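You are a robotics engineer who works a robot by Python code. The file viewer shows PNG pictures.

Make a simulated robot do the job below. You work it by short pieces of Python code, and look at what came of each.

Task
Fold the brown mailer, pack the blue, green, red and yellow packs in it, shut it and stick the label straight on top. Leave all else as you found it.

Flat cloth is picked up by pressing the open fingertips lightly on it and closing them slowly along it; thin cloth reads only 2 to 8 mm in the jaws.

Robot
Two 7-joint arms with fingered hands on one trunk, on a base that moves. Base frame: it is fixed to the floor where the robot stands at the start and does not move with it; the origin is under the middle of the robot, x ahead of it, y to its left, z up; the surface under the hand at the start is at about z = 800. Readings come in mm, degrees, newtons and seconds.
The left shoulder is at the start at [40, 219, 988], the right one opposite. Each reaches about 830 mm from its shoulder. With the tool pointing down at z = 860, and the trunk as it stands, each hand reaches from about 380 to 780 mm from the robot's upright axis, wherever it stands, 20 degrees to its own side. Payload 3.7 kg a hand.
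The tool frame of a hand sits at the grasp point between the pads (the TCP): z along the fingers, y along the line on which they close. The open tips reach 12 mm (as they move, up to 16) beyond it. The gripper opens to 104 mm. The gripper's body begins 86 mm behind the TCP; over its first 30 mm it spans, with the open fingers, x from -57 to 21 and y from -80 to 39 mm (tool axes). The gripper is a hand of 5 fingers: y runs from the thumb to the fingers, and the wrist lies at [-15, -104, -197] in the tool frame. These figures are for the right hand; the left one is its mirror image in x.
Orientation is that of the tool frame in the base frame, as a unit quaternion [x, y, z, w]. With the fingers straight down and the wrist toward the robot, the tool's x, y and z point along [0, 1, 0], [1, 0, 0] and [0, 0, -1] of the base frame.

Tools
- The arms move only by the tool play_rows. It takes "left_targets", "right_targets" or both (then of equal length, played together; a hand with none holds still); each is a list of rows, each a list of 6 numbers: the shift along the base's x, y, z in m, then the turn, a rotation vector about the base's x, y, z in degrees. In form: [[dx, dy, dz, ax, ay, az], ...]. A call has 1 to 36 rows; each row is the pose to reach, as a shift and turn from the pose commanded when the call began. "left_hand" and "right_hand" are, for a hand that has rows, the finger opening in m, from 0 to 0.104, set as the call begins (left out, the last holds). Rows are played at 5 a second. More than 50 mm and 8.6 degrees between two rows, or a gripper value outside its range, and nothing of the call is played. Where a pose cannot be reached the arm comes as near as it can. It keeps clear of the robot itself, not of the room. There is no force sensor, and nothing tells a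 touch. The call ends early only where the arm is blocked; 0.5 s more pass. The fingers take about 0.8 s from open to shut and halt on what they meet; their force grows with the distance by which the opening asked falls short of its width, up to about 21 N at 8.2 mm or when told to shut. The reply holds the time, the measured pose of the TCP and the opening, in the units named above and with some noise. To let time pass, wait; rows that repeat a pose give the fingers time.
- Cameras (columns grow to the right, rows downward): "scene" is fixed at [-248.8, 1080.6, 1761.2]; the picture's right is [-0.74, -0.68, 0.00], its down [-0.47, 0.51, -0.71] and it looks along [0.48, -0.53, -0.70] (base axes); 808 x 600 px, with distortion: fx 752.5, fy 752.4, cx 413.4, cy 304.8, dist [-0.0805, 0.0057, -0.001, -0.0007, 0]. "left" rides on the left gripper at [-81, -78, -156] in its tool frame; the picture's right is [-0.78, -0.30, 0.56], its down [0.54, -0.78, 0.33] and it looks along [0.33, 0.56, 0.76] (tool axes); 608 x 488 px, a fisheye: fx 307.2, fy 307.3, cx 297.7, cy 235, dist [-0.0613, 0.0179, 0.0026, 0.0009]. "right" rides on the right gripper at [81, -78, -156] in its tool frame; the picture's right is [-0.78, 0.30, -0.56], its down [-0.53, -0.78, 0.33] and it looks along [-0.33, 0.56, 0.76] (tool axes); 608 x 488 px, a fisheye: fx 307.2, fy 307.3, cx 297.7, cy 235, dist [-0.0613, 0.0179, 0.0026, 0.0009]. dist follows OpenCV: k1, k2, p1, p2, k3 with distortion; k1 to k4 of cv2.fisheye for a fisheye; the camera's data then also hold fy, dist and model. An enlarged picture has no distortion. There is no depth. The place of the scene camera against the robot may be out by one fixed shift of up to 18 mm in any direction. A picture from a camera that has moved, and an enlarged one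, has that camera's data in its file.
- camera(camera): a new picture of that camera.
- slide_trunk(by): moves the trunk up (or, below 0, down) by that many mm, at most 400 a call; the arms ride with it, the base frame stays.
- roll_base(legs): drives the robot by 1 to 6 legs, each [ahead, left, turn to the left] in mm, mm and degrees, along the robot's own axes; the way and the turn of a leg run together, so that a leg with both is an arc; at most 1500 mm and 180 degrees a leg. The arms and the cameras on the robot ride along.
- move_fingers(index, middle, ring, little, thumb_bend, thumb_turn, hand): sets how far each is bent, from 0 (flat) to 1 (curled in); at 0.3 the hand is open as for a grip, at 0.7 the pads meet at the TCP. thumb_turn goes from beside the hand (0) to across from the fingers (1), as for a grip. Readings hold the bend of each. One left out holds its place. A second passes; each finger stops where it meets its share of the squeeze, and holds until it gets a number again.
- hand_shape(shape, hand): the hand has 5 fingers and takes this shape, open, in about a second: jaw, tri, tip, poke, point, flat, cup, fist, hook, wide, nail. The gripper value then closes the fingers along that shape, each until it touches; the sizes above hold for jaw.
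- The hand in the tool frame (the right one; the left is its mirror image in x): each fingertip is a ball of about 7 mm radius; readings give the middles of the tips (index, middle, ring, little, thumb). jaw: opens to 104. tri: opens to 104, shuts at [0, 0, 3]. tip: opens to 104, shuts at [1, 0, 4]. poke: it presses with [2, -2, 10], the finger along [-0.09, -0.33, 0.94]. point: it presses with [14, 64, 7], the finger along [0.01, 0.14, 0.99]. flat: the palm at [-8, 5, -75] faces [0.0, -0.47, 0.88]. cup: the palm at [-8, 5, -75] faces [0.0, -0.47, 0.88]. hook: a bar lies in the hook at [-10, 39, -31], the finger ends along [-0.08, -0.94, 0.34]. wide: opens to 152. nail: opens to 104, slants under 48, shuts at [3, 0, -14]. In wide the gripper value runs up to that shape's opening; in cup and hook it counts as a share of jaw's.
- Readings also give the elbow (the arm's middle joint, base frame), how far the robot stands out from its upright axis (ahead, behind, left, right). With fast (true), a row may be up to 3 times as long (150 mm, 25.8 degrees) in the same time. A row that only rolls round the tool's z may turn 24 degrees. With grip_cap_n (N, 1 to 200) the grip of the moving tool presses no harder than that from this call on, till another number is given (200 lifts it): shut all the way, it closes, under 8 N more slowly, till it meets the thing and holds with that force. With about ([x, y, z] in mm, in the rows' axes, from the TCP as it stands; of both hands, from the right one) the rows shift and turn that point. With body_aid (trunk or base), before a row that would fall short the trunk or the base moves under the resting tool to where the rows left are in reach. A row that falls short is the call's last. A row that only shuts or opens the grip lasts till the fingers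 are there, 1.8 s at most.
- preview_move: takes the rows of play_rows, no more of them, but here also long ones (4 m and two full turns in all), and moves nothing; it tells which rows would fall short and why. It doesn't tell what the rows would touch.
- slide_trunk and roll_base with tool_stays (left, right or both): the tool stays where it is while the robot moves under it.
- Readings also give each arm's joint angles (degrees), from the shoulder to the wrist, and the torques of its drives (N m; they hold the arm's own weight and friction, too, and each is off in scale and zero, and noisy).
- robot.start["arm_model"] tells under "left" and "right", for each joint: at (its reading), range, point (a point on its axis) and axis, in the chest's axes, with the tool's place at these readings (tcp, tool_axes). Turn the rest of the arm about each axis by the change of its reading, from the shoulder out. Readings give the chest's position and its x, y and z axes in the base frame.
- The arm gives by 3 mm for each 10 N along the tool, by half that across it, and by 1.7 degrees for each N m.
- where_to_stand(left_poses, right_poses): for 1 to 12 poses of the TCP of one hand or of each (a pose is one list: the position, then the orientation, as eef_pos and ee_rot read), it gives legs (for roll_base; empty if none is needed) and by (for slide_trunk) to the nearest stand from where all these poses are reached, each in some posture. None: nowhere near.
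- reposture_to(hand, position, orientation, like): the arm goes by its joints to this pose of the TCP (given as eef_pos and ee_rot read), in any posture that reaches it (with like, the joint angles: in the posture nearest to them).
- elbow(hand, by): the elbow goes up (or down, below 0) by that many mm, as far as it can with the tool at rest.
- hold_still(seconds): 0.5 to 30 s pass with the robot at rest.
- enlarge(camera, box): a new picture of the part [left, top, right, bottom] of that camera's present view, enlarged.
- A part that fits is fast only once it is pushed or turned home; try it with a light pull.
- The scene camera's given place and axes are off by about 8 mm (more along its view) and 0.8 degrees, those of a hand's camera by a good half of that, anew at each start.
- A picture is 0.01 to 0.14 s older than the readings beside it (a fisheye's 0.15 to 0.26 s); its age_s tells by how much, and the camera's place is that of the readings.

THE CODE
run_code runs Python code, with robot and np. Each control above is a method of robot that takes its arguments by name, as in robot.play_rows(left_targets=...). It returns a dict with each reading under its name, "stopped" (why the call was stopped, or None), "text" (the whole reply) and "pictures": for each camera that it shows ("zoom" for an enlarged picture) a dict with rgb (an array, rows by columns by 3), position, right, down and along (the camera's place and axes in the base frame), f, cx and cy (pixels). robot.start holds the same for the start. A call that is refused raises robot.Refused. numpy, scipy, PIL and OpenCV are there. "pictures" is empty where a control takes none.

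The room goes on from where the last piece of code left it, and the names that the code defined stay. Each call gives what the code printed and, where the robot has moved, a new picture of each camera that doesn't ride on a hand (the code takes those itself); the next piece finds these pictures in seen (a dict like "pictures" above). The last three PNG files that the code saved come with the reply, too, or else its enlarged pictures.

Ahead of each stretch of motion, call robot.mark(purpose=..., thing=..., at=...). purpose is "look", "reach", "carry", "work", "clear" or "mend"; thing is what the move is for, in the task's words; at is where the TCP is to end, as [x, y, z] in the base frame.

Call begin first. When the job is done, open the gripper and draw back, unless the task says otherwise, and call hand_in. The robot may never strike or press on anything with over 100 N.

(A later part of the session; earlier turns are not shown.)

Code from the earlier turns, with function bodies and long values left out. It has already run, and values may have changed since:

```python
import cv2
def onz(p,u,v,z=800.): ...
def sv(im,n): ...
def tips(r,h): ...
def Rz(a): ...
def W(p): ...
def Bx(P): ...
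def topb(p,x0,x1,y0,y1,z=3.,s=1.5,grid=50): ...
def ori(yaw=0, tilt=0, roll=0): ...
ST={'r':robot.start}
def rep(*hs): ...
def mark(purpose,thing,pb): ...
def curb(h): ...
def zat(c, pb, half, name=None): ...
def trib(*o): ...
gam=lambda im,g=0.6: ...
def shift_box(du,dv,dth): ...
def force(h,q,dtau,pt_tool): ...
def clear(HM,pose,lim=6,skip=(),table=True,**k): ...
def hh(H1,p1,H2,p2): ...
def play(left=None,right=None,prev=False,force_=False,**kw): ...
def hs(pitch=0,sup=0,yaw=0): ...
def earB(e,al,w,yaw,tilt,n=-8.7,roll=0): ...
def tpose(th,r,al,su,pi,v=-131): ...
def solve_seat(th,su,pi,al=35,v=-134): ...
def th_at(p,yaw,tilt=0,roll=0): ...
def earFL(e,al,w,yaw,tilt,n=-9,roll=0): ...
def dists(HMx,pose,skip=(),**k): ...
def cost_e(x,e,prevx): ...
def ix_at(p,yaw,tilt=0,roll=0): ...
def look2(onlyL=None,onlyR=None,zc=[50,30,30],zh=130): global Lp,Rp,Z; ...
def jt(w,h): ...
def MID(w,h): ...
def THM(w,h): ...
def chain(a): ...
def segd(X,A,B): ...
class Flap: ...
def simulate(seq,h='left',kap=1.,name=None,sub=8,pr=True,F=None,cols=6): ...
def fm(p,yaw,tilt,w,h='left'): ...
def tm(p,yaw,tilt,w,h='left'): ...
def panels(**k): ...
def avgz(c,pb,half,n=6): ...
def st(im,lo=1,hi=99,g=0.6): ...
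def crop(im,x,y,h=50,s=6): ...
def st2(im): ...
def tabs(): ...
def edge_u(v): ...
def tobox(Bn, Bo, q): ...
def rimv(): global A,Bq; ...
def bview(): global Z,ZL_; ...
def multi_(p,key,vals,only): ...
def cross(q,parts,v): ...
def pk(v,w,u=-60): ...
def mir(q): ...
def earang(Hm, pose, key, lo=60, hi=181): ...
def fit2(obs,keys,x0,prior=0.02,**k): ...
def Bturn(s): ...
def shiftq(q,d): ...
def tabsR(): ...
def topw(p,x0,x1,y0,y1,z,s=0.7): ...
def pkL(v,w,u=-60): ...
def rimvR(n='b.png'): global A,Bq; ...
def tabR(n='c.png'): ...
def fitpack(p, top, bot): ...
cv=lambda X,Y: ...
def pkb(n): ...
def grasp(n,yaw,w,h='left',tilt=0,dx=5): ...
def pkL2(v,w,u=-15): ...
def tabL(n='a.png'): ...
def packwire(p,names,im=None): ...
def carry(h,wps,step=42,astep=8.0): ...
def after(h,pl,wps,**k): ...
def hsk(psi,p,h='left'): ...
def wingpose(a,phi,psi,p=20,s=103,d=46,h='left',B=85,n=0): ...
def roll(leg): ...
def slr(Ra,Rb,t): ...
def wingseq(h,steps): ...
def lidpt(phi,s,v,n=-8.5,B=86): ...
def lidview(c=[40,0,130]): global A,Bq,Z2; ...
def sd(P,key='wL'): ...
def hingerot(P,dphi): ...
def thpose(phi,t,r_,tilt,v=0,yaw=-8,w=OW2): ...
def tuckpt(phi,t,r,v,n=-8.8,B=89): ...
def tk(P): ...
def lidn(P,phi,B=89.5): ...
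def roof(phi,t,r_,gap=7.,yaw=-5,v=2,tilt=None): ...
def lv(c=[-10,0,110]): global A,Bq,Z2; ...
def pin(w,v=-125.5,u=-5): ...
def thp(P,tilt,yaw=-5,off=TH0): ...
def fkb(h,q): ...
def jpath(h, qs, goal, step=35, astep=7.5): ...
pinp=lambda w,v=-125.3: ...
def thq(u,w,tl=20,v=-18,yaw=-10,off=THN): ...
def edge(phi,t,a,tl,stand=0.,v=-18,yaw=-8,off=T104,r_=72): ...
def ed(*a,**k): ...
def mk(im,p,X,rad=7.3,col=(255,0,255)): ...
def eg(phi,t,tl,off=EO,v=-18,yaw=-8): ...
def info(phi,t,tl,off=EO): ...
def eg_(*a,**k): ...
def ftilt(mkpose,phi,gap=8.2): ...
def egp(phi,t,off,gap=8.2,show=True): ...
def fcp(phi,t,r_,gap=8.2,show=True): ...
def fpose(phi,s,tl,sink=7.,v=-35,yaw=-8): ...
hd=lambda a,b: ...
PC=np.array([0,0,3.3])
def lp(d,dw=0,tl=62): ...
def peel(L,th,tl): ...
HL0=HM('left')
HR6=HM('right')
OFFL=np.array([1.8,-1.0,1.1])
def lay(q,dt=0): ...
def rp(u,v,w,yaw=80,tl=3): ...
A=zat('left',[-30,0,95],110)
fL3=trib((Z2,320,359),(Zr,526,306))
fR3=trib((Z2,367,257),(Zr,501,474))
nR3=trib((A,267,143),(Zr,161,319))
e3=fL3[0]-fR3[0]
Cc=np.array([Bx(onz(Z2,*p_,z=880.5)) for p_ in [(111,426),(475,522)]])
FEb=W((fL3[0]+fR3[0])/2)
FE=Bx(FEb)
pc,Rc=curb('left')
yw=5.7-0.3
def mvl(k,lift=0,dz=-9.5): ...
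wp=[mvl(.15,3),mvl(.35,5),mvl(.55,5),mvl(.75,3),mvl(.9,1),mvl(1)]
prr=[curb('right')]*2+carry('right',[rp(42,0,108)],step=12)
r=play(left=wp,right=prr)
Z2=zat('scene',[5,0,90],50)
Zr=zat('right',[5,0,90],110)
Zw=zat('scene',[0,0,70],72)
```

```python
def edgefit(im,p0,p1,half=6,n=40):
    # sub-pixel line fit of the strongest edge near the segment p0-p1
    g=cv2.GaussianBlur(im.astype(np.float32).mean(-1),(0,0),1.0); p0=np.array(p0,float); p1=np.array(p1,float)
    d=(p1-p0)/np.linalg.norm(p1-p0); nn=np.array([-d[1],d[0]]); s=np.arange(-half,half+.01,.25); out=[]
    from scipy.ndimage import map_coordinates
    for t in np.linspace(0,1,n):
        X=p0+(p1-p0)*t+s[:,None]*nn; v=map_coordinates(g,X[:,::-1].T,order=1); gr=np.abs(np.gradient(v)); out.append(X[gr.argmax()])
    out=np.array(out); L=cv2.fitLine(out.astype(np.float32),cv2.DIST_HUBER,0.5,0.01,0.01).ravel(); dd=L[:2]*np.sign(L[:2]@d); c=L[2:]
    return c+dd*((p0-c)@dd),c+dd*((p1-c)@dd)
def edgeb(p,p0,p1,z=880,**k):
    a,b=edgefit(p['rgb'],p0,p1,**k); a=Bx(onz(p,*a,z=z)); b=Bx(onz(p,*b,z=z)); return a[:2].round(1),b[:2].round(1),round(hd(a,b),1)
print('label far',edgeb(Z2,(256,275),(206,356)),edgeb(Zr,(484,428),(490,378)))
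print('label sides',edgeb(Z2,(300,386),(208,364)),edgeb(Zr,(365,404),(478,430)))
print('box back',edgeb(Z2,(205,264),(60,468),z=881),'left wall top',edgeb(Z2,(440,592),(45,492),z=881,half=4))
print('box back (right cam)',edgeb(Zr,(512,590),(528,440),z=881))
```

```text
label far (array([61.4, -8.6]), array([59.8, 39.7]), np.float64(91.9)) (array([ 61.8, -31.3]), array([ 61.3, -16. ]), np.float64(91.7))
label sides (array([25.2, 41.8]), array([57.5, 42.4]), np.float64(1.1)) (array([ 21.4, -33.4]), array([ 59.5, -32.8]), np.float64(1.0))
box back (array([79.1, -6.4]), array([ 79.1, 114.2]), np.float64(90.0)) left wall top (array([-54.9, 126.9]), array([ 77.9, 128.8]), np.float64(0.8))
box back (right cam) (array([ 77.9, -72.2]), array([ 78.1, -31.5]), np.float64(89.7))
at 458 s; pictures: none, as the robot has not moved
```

```python
pc,Rc=curb('left'); FE=np.array([60.5,4.5,80]); Rr=Rz(-1.3)
PL=(FE+[0,-3,0]+Rr@(pc-FE),Rr@Rc)
tr0=np.array(ST['r']['right_joint torques'])
mark('work','label (press it on)',rp(41,1,79)[0])
r=play(left=[PL],right=[rp(41,1,101),rp(41,1,94),rp(41,1,88),rp(41,1,83),rp(41,1,79)])
print(force('right',r['right_joint angles'],np.array(r['right_joint torques'])-tr0,[0,0,4]))
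Za=zat('scene',[5,0,90],50); sv(gam(Za['rgb'],.8),'a.png')
mark('clear','label',PL[0])
r=play(left=[PL],lh=14,grip_cap_n=200); print(r['left_fingertips'])
Z2=zat('scene',[5,0,90],50); sv(gam(Z2['rgb'],.8),'b.png')
A=zat('left',[-20,0,95],90); Zr=zat('right',[5,0,80],120); sv(np.hstack([gam(A['rgb'],.7),gam(Zr['rgb'],.8)]),'c.png')
```

```text
t 459.4 stopped None
left [-42.6   4.1 112. ]  err [1.5 0.9 1.3] [0.  0.2 0.2] w 2.6 tri bend [0.71, 0.72, 1.0, 1.0, 0.66, 1.0]
   tips [[-39.5, -4.2, 112.0], [-38.3, 12.4, 112.4], [-100.5, 33.8, 136.3], [-105.2, 46.3, 137.8], [-44.0, 4.4, 101.9]]
   q [45.2, 15.1, -92.0, 106.1, -58.3, -86.5, 89.0] tau [12.78, -2.76, 5.12, 4.17, -1.23, 0.2, 0.12] elbow [-267.  336.  118.]
right [38.9  0.6 92.3]  err [ 0.9 -0.7  9.8] [ 0.2 -0.1  0.1] w 5.8 jaw bend [0.67, 0.68, 0.67, 0.67, 0.67, 1.0]
   tips [[34.5, 11.7, 88.9], [51.8, 9.5, 88.7], [68.8, 6.5, 91.6], [83.5, 5.5, 105.4], [36.0, -8.8, 89.0]]
   q [103.8, 21.0, -127.6, 69.0, -23.5, 41.3, 112.6] tau [9.75, -2.06, 0.71, -1.18, -0.35, -0.37, -0.18] elbow [-192. -269.  397.]
(array([  2.1,   4.2, -15.3]), array([-0.91, -0.24,  0.39, -0.57, -0.01,  0.09, -0.04]))
t 460.8 stopped None
left [-42.2   4.2 111.9]  err [1.9 1.  1.2] [0.  0.1 0.4] w 13.6 tri bend [0.7, 0.7, 1.0, 1.0, 0.59, 1.0]
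   tips [[-37.9, -4.1, 116.4], [-36.4, 12.4, 116.4], [-100.3, 33.7, 136.1], [-105.0, 46.3, 137.5], [-48.6, 5.2, 95.4]]
   q [45.2, 15.1, -92.0, 106.0, -58.3, -86.4, 89.0] tau [12.49, -2.77, 5.07, 4.46, -1.33, -0.03, 0.07] elbow [-267.  336.  118.]
[[-7.6, 6.5, 2.6], [8.9, 5.8, 2.9], [25.3, -3.6, -64.6], [37.4, -5.1, -70.3], [-0.3, -17.7, 0.8]]
at 461 s; pictures: scene, a.png, b.png, c.png
```

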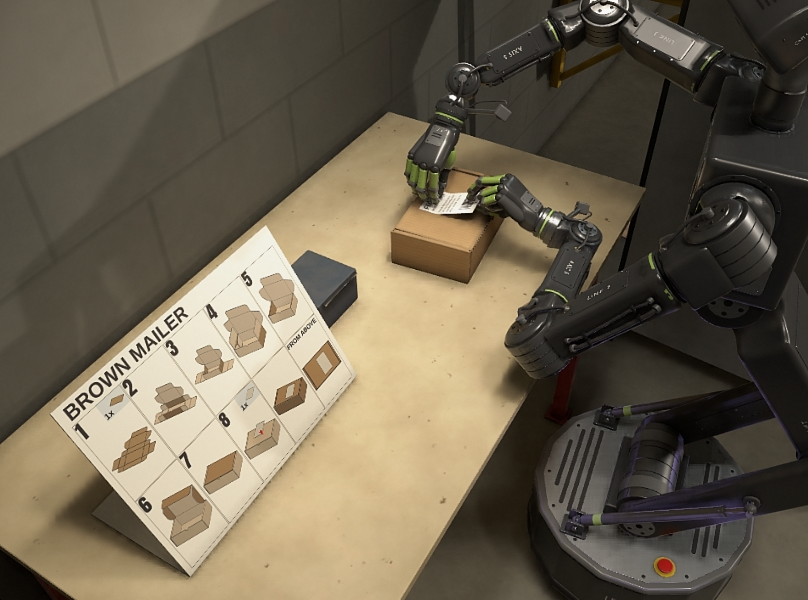

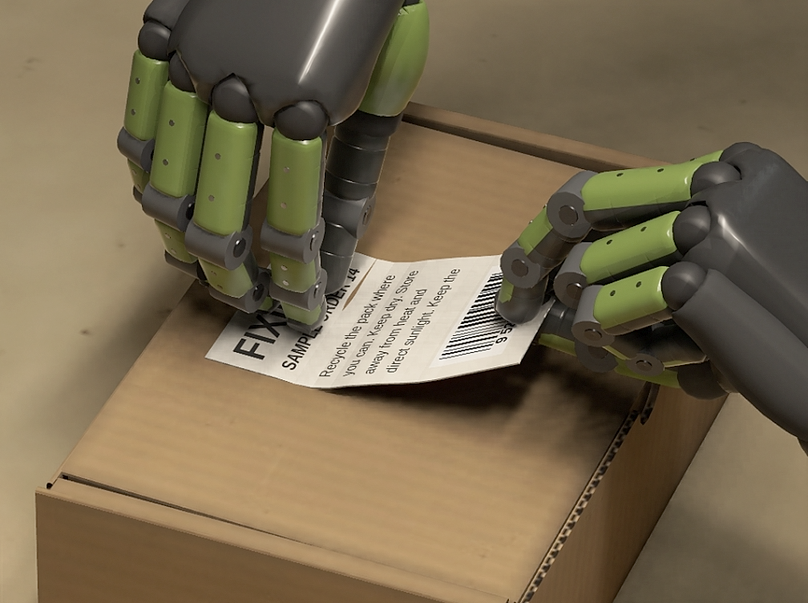

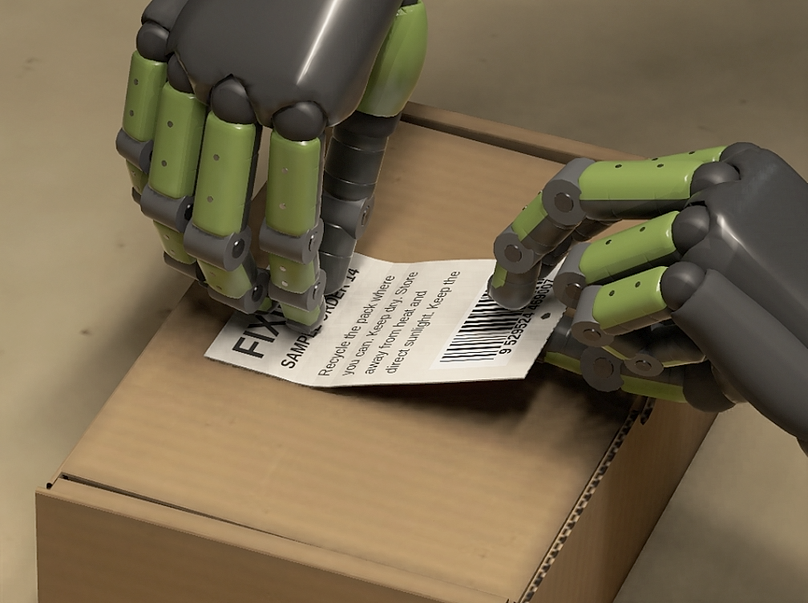

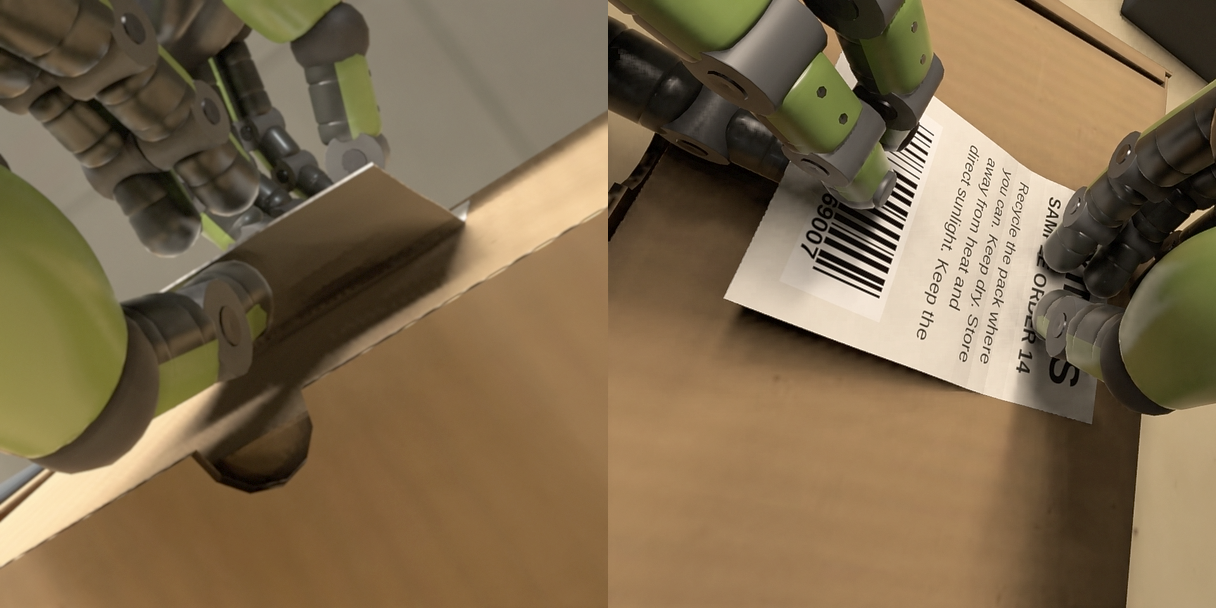

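```python
pc,Rc=curb('left'); tl2=np.array(ST['r']['left_joint torques'])
mark('clear','label',pc+[-9,0,1])
r=play(left=[(pc+[-3,0,.3],Rc),(pc+[-6,0,.6],Rc),(pc+[-9,0,1],Rc)]); print(r['left_fingertips'],force('left',r['left_joint angles'],np.array(r['left_joint torques'])-tl2,PC)); rep('right')
Z2=zat('scene',[5,0,90],50); sv(gam(Z2['rgb'],.8),'b.png')
A=zat('left',[-20,0,95],90); Zr=zat('right',[5,0,80],120); sv(np.hstack([gam(A['rgb'],.7),gam(Zr['rgb'],.8)]),'c.png')
```

```text
t 461.8 stopped None
left [-49.5   3.6 112.6]  err [3.5 0.4 0.9] [ 0.1  0.1 -0.1] w 9.6 tri bend [0.7, 0.7, 1.0, 1.0, 0.63, 1.0]
   tips [[-45.3, -4.7, 117.1], [-43.7, 11.7, 117.1], [-107.3, 33.5, 136.8], [-112.0, 46.1, 138.4], [-53.0, 5.3, 96.5]]
   q [44.7, 15.4, -92.4, 107.3, -59.0, -86.8, 88.3] tau [11.05, -2.97, 4.38, 6.05, -1.59, 0.03, 0.08] elbow [-271.  332.  116.]
[[-7.6, 6.5, 2.6], [8.9, 5.8, 2.9], [25.3, -3.6, -64.6], [37.4, -5.1, -70.3], [0.7, -16.2, 3.3]] (array([-5.6,  0.9,  0.8]), array([-0.55,  0.56,  0.27,  0.26,  0.  ,  0.07, -0.01]))
t 461.8 stopped None
right [39.1  1.8 93.2]  err [ 1.1  0.5 10.7] [0.  0.2 0.1] w 5.5 jaw bend [0.67, 0.68, 0.67, 0.67, 0.67, 1.0]
   tips [[34.7, 12.8, 89.7], [51.9, 10.6, 89.5], [69.0, 7.7, 92.4], [83.8, 6.7, 106.1], [37.9, -8.6, 89.0]]
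   q [104.0, 20.8, -127.7, 69.0, -23.5, 41.4, 112.9] tau [9.73, -0.86, 0.27, -2.38, -0.6, -0.62, -0.38] elbow [-191. -267.  394.]
at 462 s; pictures: scene, b.png, c.png
```

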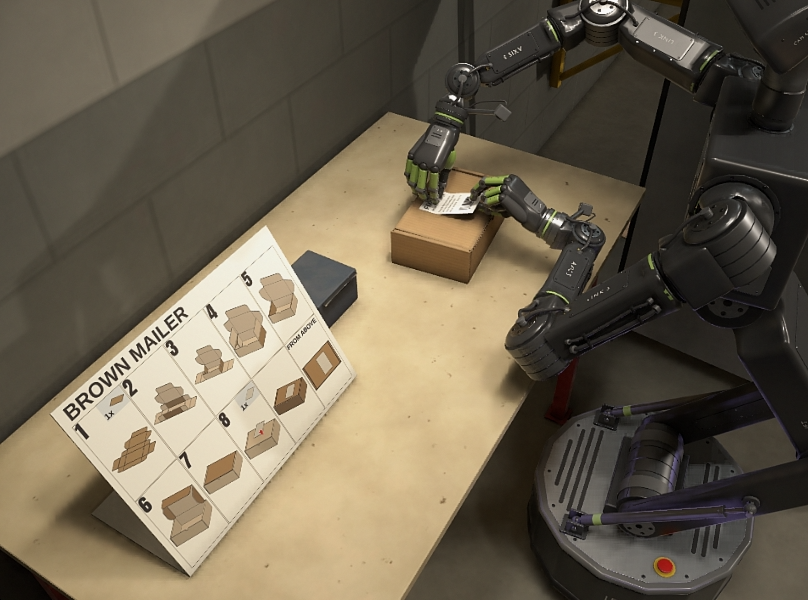

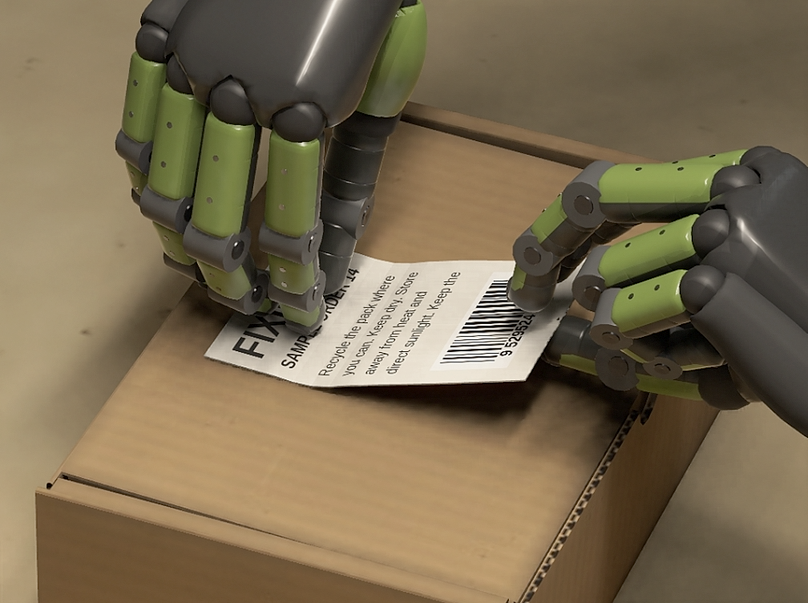

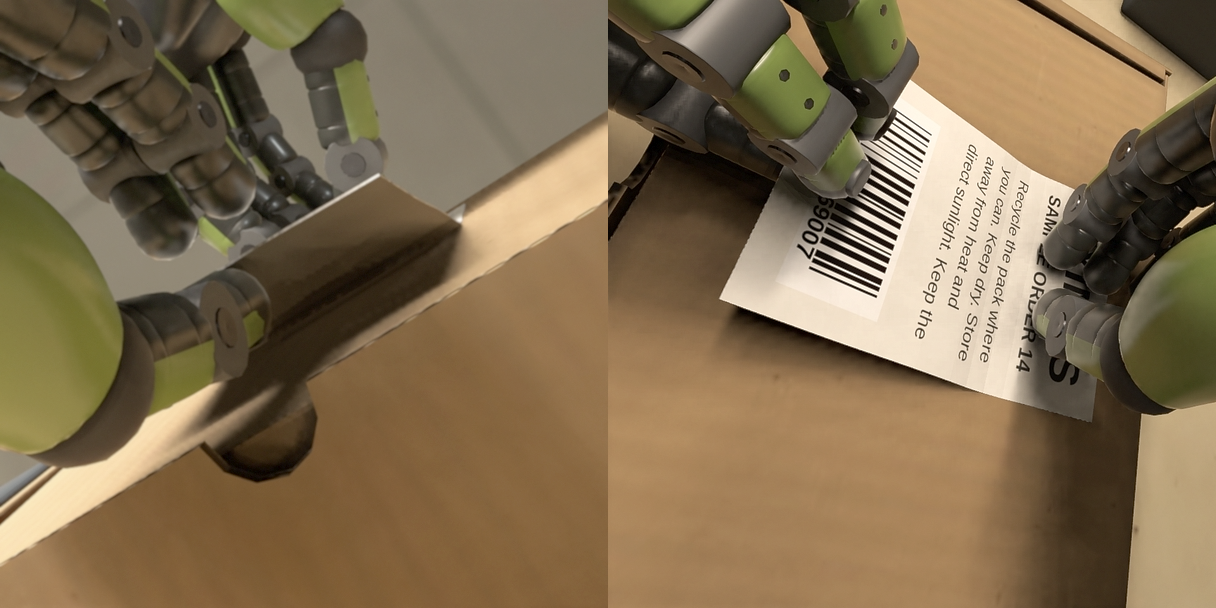

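```python
tp=Bx(tips(ST['r'],'left'))
At=zat('left',tp[4]+[5,0,5],40); Zt=zat('scene',tp[4]+[10,0,5],17); Zq=zat('right',tp[4]+[10,0,5],55)
sv(np.hstack([mk(gam(At['rgb'],.5).copy(),At,tp[4]),mk(gam(Zq['rgb'],.7).copy(),Zq,tp[4])]),'a.png'); sv(mk(gam(Zt['rgb'],.6).copy(),Zt,tp[4]),'b.png')
rr=robot.camera(camera='left'); print({k:v for k,v in rr.items() if k not in('pictures','text')})
print('nR',trib((A,378,174),(Zr,720-608,300)))
```

```text
{'stopped': None, 'taken': ''}
nR (array([-52.1, -35.1, 101.4]), [0.1, 0.1])
at 462 s; pictures: a.png, b.png
```

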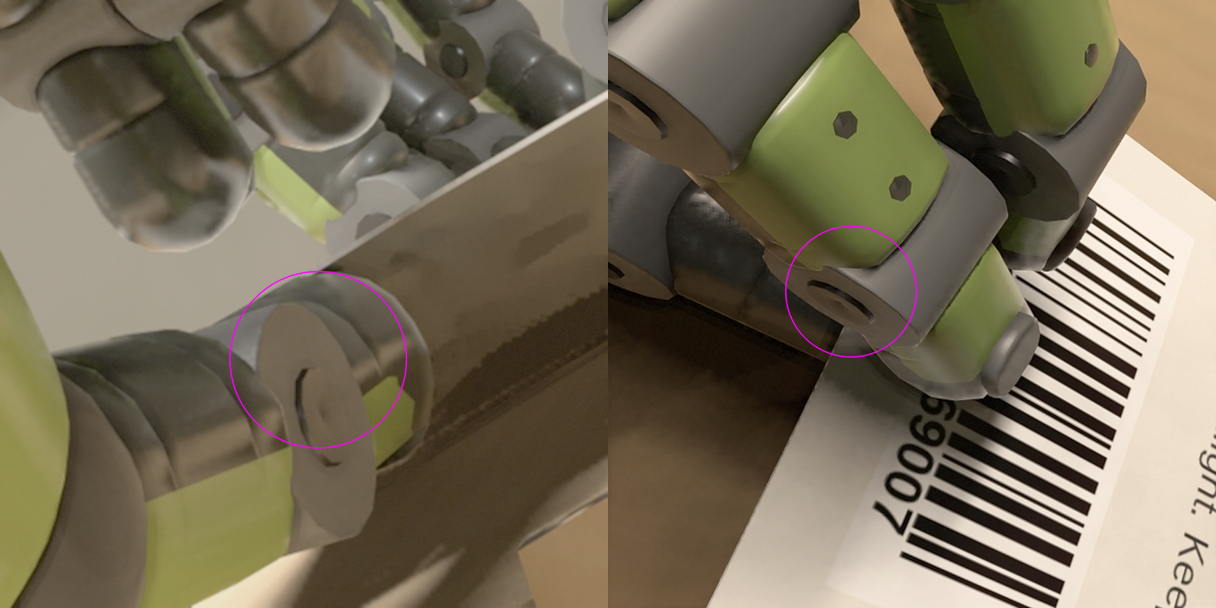

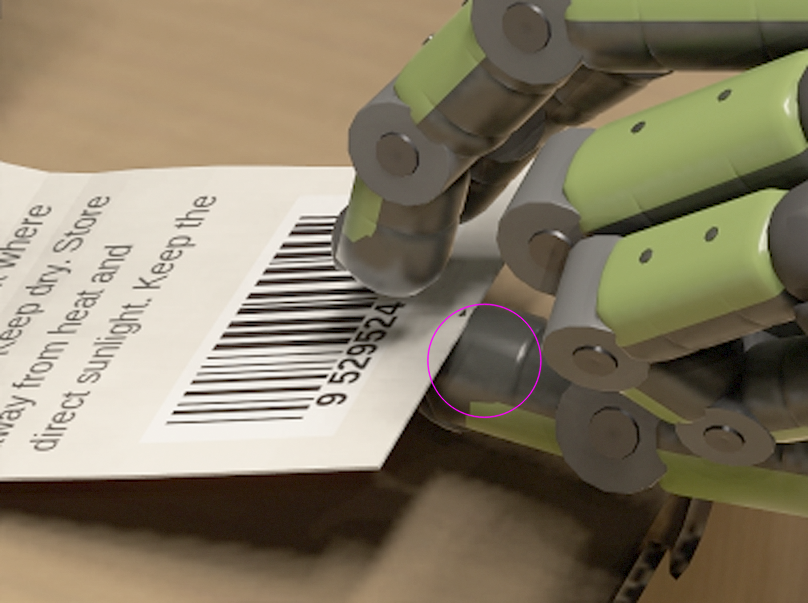

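```python
pc,Rc=curb('left')
mark('clear','label',pc+[-7,0,1])
r=play(left=[(pc+[-2.3,0,.3],Rc),(pc+[-4.6,0,.6],Rc),(pc+[-7,0,1],Rc)]); print(r['left_fingertips'],force('left',r['left_joint angles'],np.array(r['left_joint torques'])-tl2,PC)); rep('right')
Z2=zat('scene',[5,0,90],50); sv(gam(Z2['rgb'],.8),'b.png')
A=zat('left',[-20,0,95],90); Zr=zat('right',[5,0,80],120); sv(np.hstack([gam(A['rgb'],.7),gam(Zr['rgb'],.8)]),'c.png')
```

```text
t 463.6 stopped None
left [-59.6   3.6 114.3]  err [0.5 0.4 1.6] [ 0.1  0.2 -0.3] w 13.1 tri bend [0.64, 0.65, 0.95, 0.96, 0.65, 1.0]
   tips [[-51.1, -5.3, 124.8], [-49.4, 11.6, 126.0], [-111.4, 32.6, 132.1], [-116.0, 44.4, 133.4], [-62.9, 4.9, 99.4]]
   q [44.0, 15.5, -92.6, 108.7, -59.5, -87.6, 87.4] tau [12.1, -2.74, 5.0, 4.42, -1.19, -0.03, 0.05] elbow [-274.  332.  112.]
[[-7.5, 13.7, 4.1], [9.5, 14.1, 3.9], [24.4, -7.0, -56.5], [35.7, -8.6, -62.1], [0.3, -15.0, 3.0]] (array([-0.1,  0. , -0.6]), array([-0.13, -0.07,  0.11,  0.07,  0.02,  0.  , -0.01]))
t 463.6 stopped None
right [37.8  3.5 93.1]  err [-0.2  2.2 10.6] [0.1 0.1 0.2] w 5.2 jaw bend [0.67, 0.68, 0.67, 0.67, 0.68, 1.0]
   tips [[33.4, 14.6, 89.7], [50.6, 12.4, 89.5], [67.7, 9.5, 92.4], [82.5, 8.5, 106.1], [36.6, -6.9, 88.9]]
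   q [103.9, 20.7, -127.7, 68.8, -23.5, 41.5, 112.8] tau [9.51, -1.46, 0.02, -2.08, -0.67, -0.6, -0.34] elbow [-189. -265.  397.]
at 464 s; pictures: scene, b.png, c.png
```

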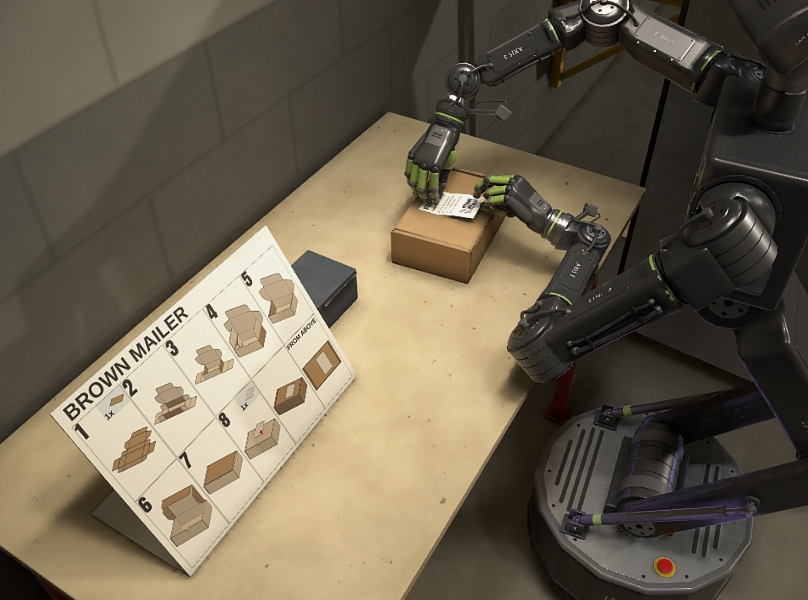

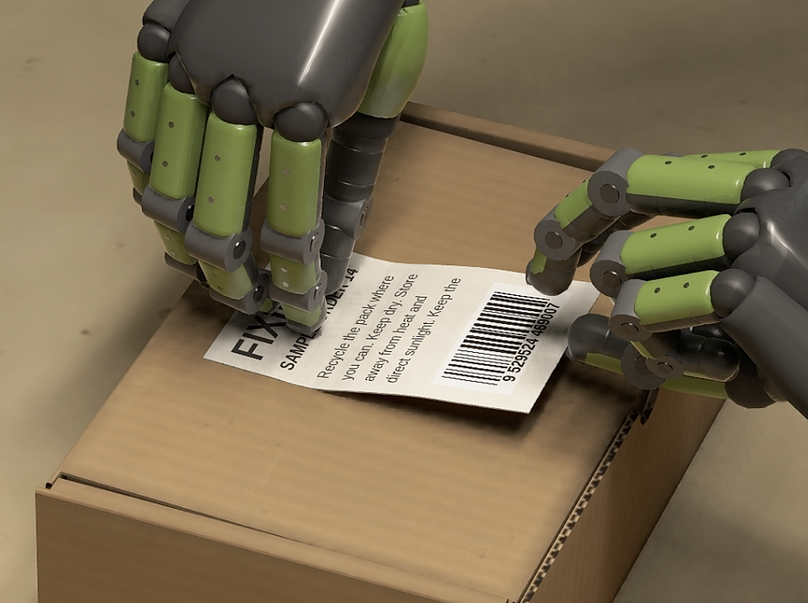

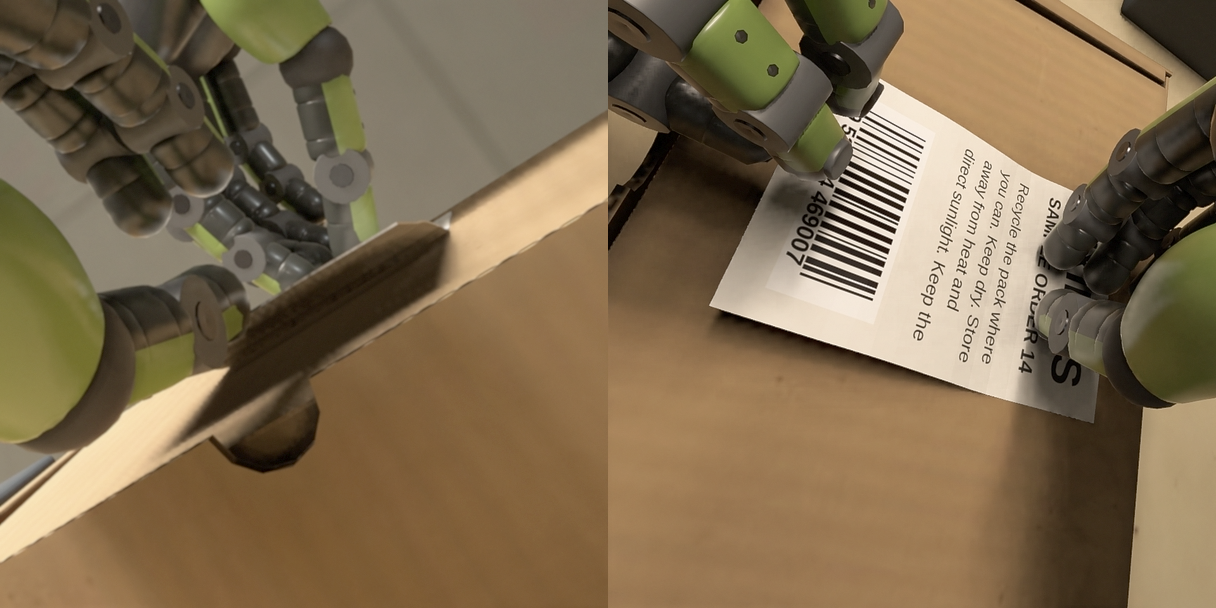

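```python
pc,Rc=curb('left')
GL=(np.array([-130,170,235.]),ori(-10,48))
pl=carry('left',[(pc+[-14,3,14],Rc),(np.array([-105,70,185.]),ori(-8,58)),GL],step=22,astep=4)
prr=[curb('right')]*2+[rp(41,2,88),rp(38,2,97),rp(24,2,103),rp(8,2,102),rp(2,2,95),rp(2,2,88),rp(2,2,82),rp(2,2,77.5),rp(2,2,77.5)]
n=max(len(pl),len(prr)); print(len(pl),len(prr),[hh(HL0,pl[min(i,len(pl)-1)],HR6,prr[min(i,len(prr)-1)]) for i in range(n)])
mark('work','label (press it on)',prr[-1][0])
r=play(left=pl,right=prr,lh=50)
print(force('right',r['right_joint angles'],np.array(r['right_joint torques'])-tr0,[0,0,4]))
Z2=zat('scene',[5,0,90],50); sv(gam(Z2['rgb'],.8),'b.png')
Zr=zat('right',[5,0,80],130); sv(gam(Zr['rgb'],.8),'c.png')
```

```text
12 11 ['idx1-cam 71', 'idx1-cam 73', 'idx1-cam 82', 'idx1-cam 93', 'idx3-palm 95', 'idx3-palm 88', 'idx3-palm 94', 'idx3-palm 109', 'idx3-palm 125', 'idx3-palm 142', 'idx3-palm 158', 'idx3-palm 175']
Traceback (most recent call last):
  File "code302", line 7, in <module>
    r=play(left=pl,right=prr,lh=50)
  File "code56", line 12, in play
    if 'every row is in reach' not in t and not force_: raise RuntimeError(t)
                                                        ^^^^^^^^^^^^^^^^^^^^^
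RuntimeError: left hand would fall short: row 8, 9, 10, 11, 12 (row 8: joint 4 at its end (1 is at the shoulder); short by 6.0 mm and 1.0 degrees; the last pose is in reach with the trunk moved by -250.0 mm; with body_aid the robot looks for a place from which the rows are in reach)
left fingertips at the last pose, as now bent (base frame): [[337.0, 227.0, 1044.0], [334.0, 244.0, 1044.0], [273.0, 250.0, 1068.0], [266.0, 260.0, 1071.0], [315.0, 232.0, 1023.0]]
right fingertips at the last pose, as now bent (base frame): [[492.0, 127.0, 878.0], [508.0, 129.0, 878.0], [525.0, 133.0, 881.0], [540.0, 137.0, 894.0], [501.0, 107.0, 878.0]]
at 464 s; pictures: scene
```

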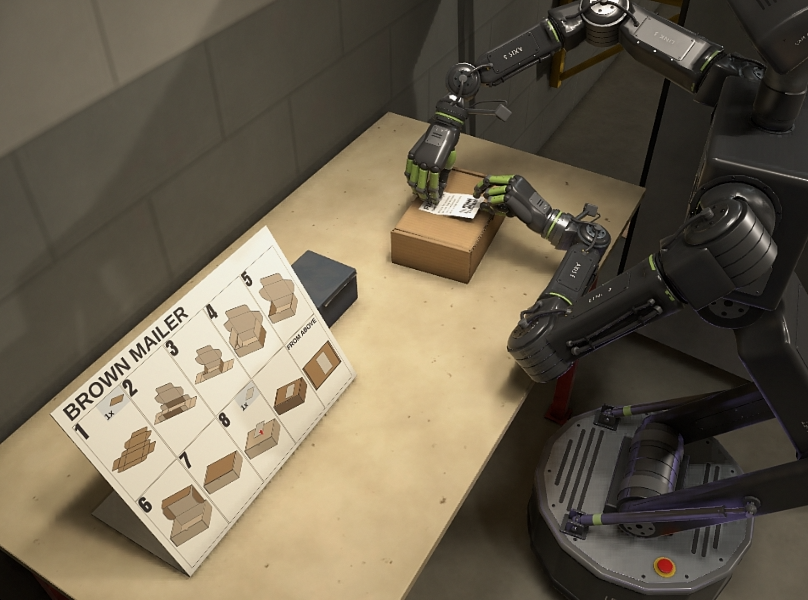

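```python
GL=(np.array([-60,205,210.]),ori(-12,50))
pl=carry('left',[(pc+[-12,3,14],Rc),(np.array([-82,75,172.]),ori(-9,58)),GL],step=22,astep=4)
n=max(len(pl),len(prr)); print(len(pl),len(prr),[hh(HL0,pl[min(i,len(pl)-1)],HR6,prr[min(i,len(prr)-1)]) for i in range(n)])
mark('work','label (press it on)',prr[-1][0])
r=play(left=pl,right=prr,lh=50)
print(force('right',r['right_joint angles'],np.array(r['right_joint torques'])-tr0,[0,0,4]))
Z2=zat('scene',[5,0,90],50); sv(gam(Z2['rgb'],.8),'b.png')
Zr=zat('right',[5,0,80],130); sv(gam(Zr['rgb'],.8),'c.png')
```

```text
13 11 ['idx1-cam 70', 'idx1-cam 71', 'idx1-cam 81', 'idx3-palm 89', 'idx3-palm 81', 'idx3-idx1 73', 'idx3-idx1 76', 'idx3-idx1 87', 'idx3-idx1 101', 'idx3-idx1 116', 'idx3-idx1 130', 'idx3-idx1 145', 'idx3-idx1 160']
t 467.4 stopped None
left [-57.9 204.2 211.6]  err [ 2.1 -0.8  1.6] [-0.2 -0.4  0.3] w 48.5 tri bend [0.51, 0.5, 0.95, 0.96, 0.52, 1.0]
   tips [[-36.9, 191.0, 234.1], [-33.4, 209.0, 233.4], [-100.0, 238.0, 242.2], [-102.9, 250.1, 244.5], [-75.3, 208.5, 183.8]]
   q [56.0, 63.5, -74.6, 142.8, -17.1, -65.1, 86.4] tau [9.38, 3.06, 5.47, 2.13, -1.24, 0.01, 0.01] elbow [-352.  546.  251.]
right [-0.4  1.2 92. ]  err [ 0.6 -1.2 11. ] [-0.  -0.1  0.2] w 5.1 jaw bend [0.67, 0.68, 0.67, 0.67, 0.68, 1.0]
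   tips [[-4.9, 12.2, 88.5], [12.4, 10.0, 88.4], [29.4, 7.1, 91.3], [44.1, 6.2, 105.2], [-1.6, -9.3, 87.9]]
   q [108.1, 24.5, -130.7, 81.8, -25.4, 34.0, 116.3] tau [8.13, -2.88, 0.38, -0.14, -0.28, -0.47, -0.21] elbow [-201. -282.  417.]
(array([  2.7,   7.5, -20.1]), array([-0.92,  0.3 ,  0.59, -0.06, -0.06,  0.05, -0.07]))
at 467 s; pictures: scene, b.png, c.png
```

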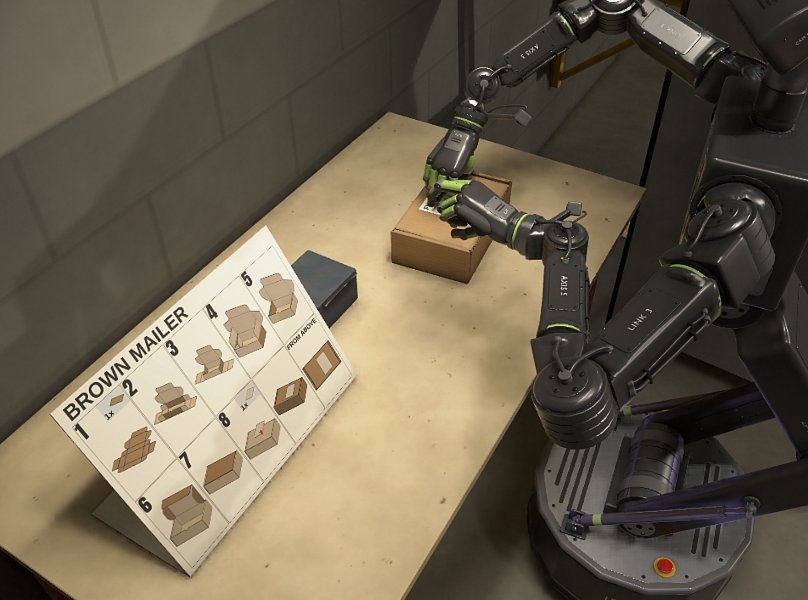

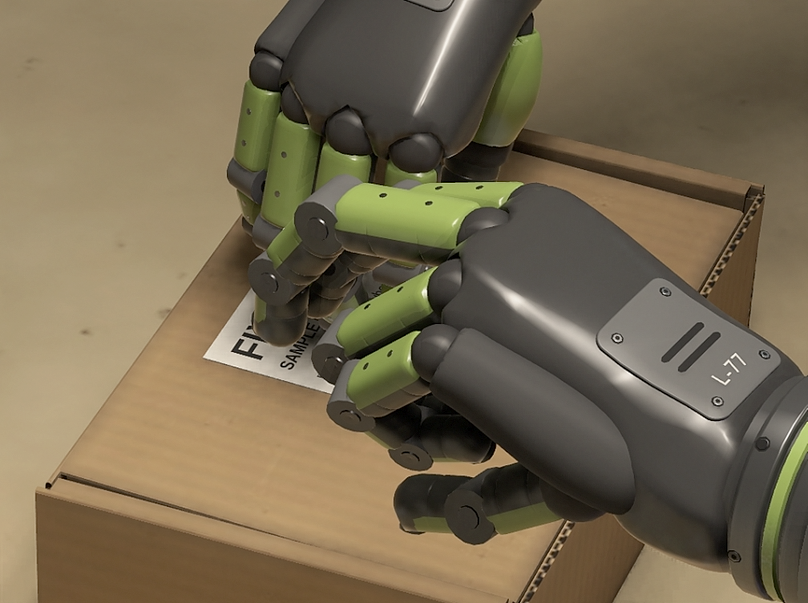

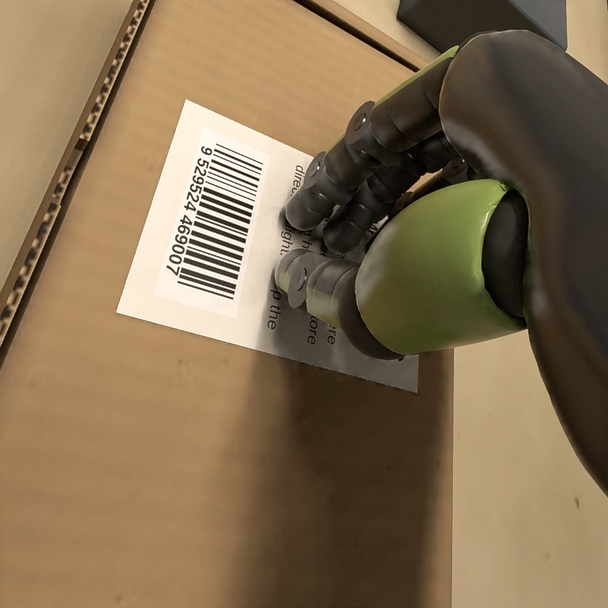

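```python
prr=[rp(2,2,87),rp(-1,2,95),rp(-14,2,100),rp(-30,2,99),rp(-37,2,93),rp(-37,2,87),rp(-37,2,81),rp(-37,2,77),rp(-37,2,77),rp(-37,2,77)]
mark('work','label (press it on)',prr[-1][0])
r=play(right=prr)
print(force('right',r['right_joint angles'],np.array(r['right_joint torques'])-tr0,[0,0,4]))
Zr=zat('right',[-15,0,80],140); sv(gam(Zr['rgb'],.8),'c.png')
A=zat('left',[0,0,80],130); sv(gam(A['rgb'],.8),'a.png')
```

```text
t 469.8 stopped None
right [-39.3   3.5  90.4]  err [0.7 1.2 9.9] [-0.  -0.   0.3] w 5.7 jaw bend [0.67, 0.68, 0.67, 0.67, 0.67, 1.0]
   tips [[-43.8, 14.6, 86.9], [-26.5, 12.4, 86.8], [-9.4, 9.5, 89.7], [5.3, 8.6, 103.5], [-41.4, -7.3, 87.2]]
   q [112.2, 26.8, -134.0, 92.8, -26.8, 27.2, 119.4] tau [9.01, -3.22, 0.54, -1.08, -0.33, -0.39, -0.14] elbow [-214. -299.  433.]
(array([  2.9,   7.4, -20.2]), array([-0.85, -0.34,  0.66, -0.42, -0.17,  0.11,  0.01]))
at 470 s; pictures: scene, c.png, a.png
```

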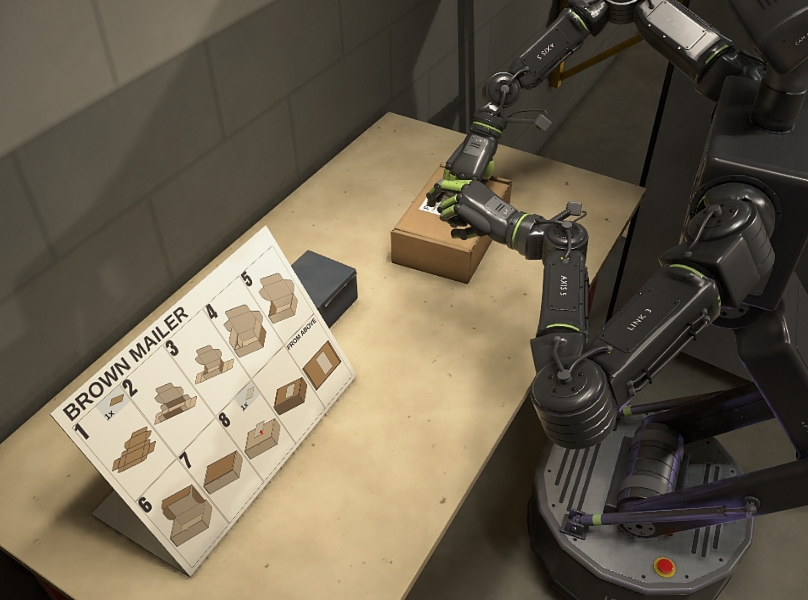

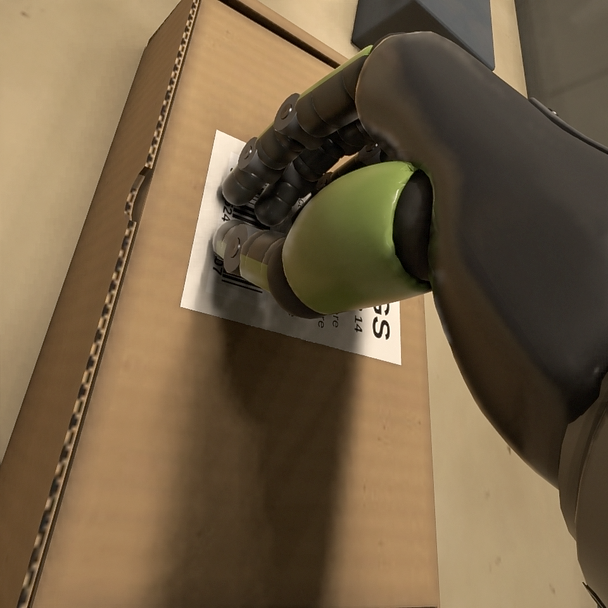

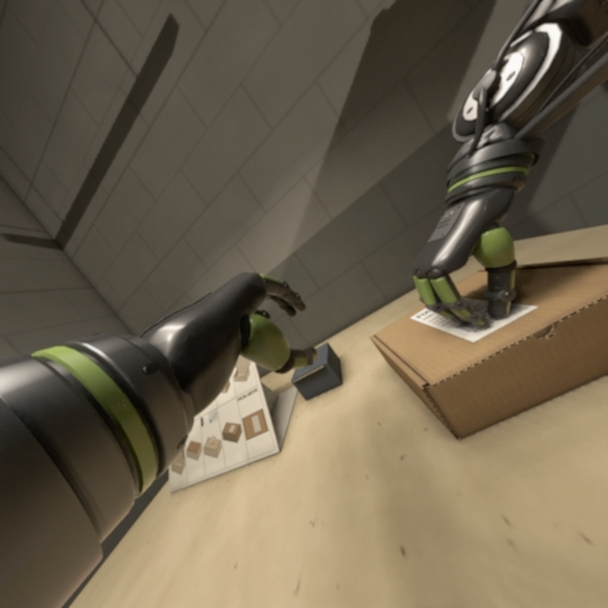

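```python
prr=[rp(-37,2,88),rp(-36,0,102),rp(-28,-18,122),rp(-15,-48,140),rp(0,-80,152)]
mark('clear','label',prr[-1][0])
r=play(right=prr)
Zr=avgz('right',[0,0,80],150,n=3); Zr['rgb']=Zr['rgb'].astype(np.uint8); sv(gam(Zr['rgb'],.8),'c.png')
A=zat('left',[0,0,80],75); sv(gam(A['rgb'],.8),'a.png')
sv(topb(Zr,-100,100,-140,140,z=79.5,s=3.),'b.png')
```

```text
t 471.3 stopped None
right [ -3.  -80.3 155.5]  err [-0.1 -0.7  0. ] [0.3 0.1 0.3] w 5.7 jaw bend [0.67, 0.68, 0.67, 0.67, 0.67, 1.0]
   tips [[-7.6, -69.3, 152.1], [9.7, -71.4, 151.9], [26.8, -74.3, 154.7], [41.6, -75.3, 168.5], [-5.0, -91.3, 151.0]]
   q [115.6, 37.0, -129.2, 84.5, -27.8, 46.1, 114.9] tau [17.11, -1.37, 4.25, -2.86, 0.39, -0.17, 0.07] elbow [-245. -346.  437.]
at 471 s; pictures: scene, c.png, a.png, b.png
```

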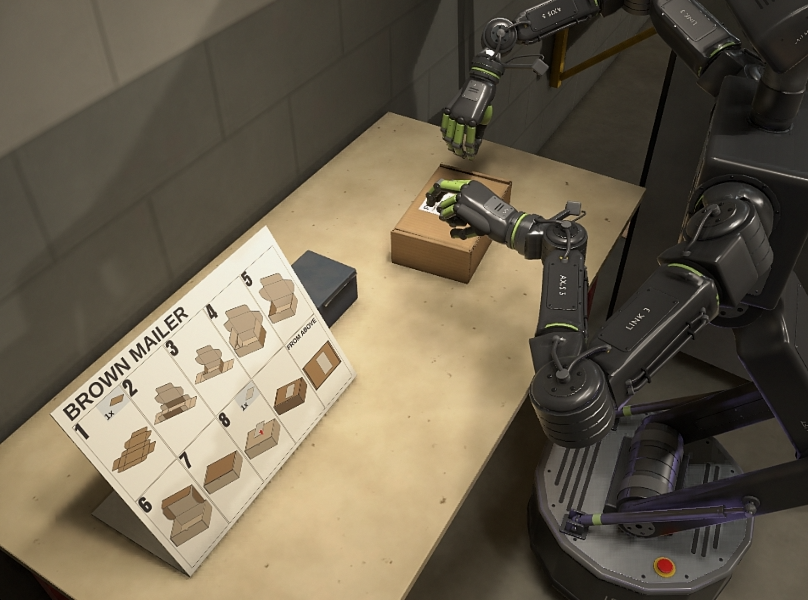

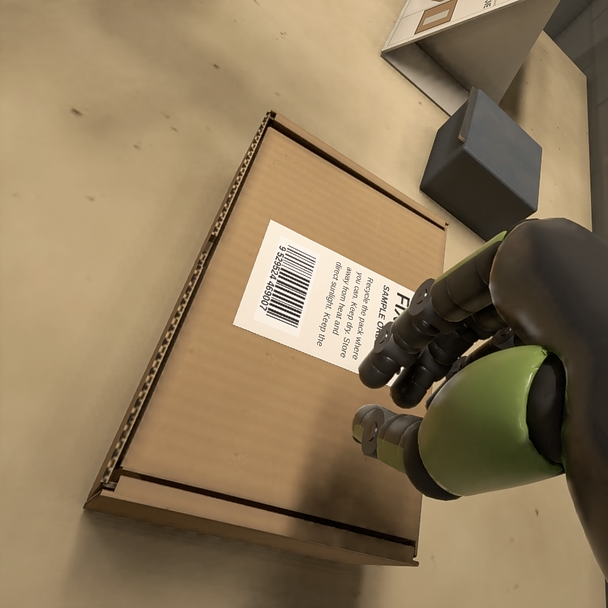

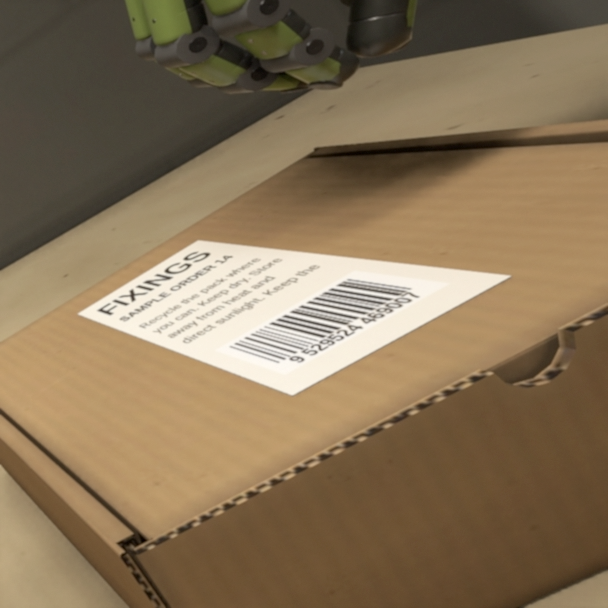

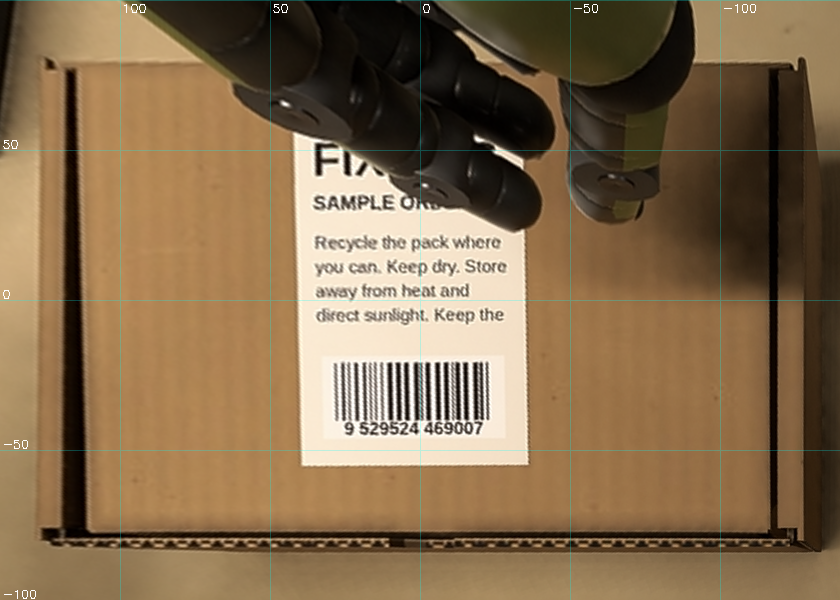

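```python
def rel(p):
    # label's right edge and near edge against the mailer's front wall, in one picture
    return topb(p,-100,100,-60,60,z=79.5,s=4.,grid=0)
prr=carry('right',[rp(22,-30,122),rp(37,1,97)],step=22)+[rp(37,2,90),rp(37,2,86)]
mark('work','label (check that it sticks)',rp(45,2,86)[0])
r=play(right=prr,quiet=True); rep('right'); tr1=np.array(r['right_joint torques']); print(force('right',r['right_joint angles'],tr1-tr0,[0,0,4]))
A0=avgz('left',[0,0,80],75,n=3); A0['rgb']=A0['rgb'].astype(np.uint8)
r=play(right=[rp(40,2,86),rp(43,2,86),rp(46,2,86)]); print(force('right',r['right_joint angles'],np.array(r['right_joint torques'])-tr0,[0,0,4]))
A1=avgz('left',[0,0,80],75,n=3); A1['rgb']=A1['rgb'].astype(np.uint8)
sv(np.hstack([gam(A0['rgb'],.8),gam(A1['rgb'],.8)]),'a.png')
sv(np.clip(np.abs(A1['rgb'].astype(int)-A0['rgb'])*3,0,255).astype(np.uint8),'b.png')
```

```text
t 473.3 stopped None
right [34.8  2.4 92.2]  err [0.8 0.1 2.7] [0.1 0.1 0.3] w 5.7 jaw bend [0.67, 0.68, 0.67, 0.67, 0.67, 1.0]
   tips [[30.3, 13.4, 88.8], [47.6, 11.3, 88.6], [64.6, 8.4, 91.5], [79.4, 7.5, 105.2], [31.5, -7.0, 88.9]]
   q [103.4, 22.1, -126.0, 70.8, -26.4, 40.9, 114.6] tau [15.49, -1.42, 3.67, -2.66, 0.25, -0.34, -0.17] elbow [-193. -275.  394.]
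(array([ 1. ,  2.1, -4.6]), array([-0.59, -0.82,  0.47, -0.67, -0.05,  0.16, -0.14]))
t 474.2 stopped None
right [41.6  3.1 93.6]  err [-1.4  0.7  4.1] [0.2 0.3 0.2] w 5.4 jaw bend [0.67, 0.68, 0.67, 0.67, 0.67, 1.0]
   tips [[37.1, 14.1, 90.2], [54.4, 11.9, 89.9], [71.5, 9.0, 92.7], [86.3, 8.0, 106.5], [38.2, -6.3, 90.3]]
   q [102.5, 21.1, -125.4, 67.6, -26.0, 42.7, 113.9] tau [15.07, -0.56, 3.08, -3.34, -0.09, -0.67, -0.19] elbow [-193. -268.  392.]
(array([ 2.8,  1.2, -5.7]), array([-0.78, -0.6 ,  0.47, -0.66, -0.05,  0.13, -0.07]))
at 474 s; pictures: scene, a.png, b.png
```

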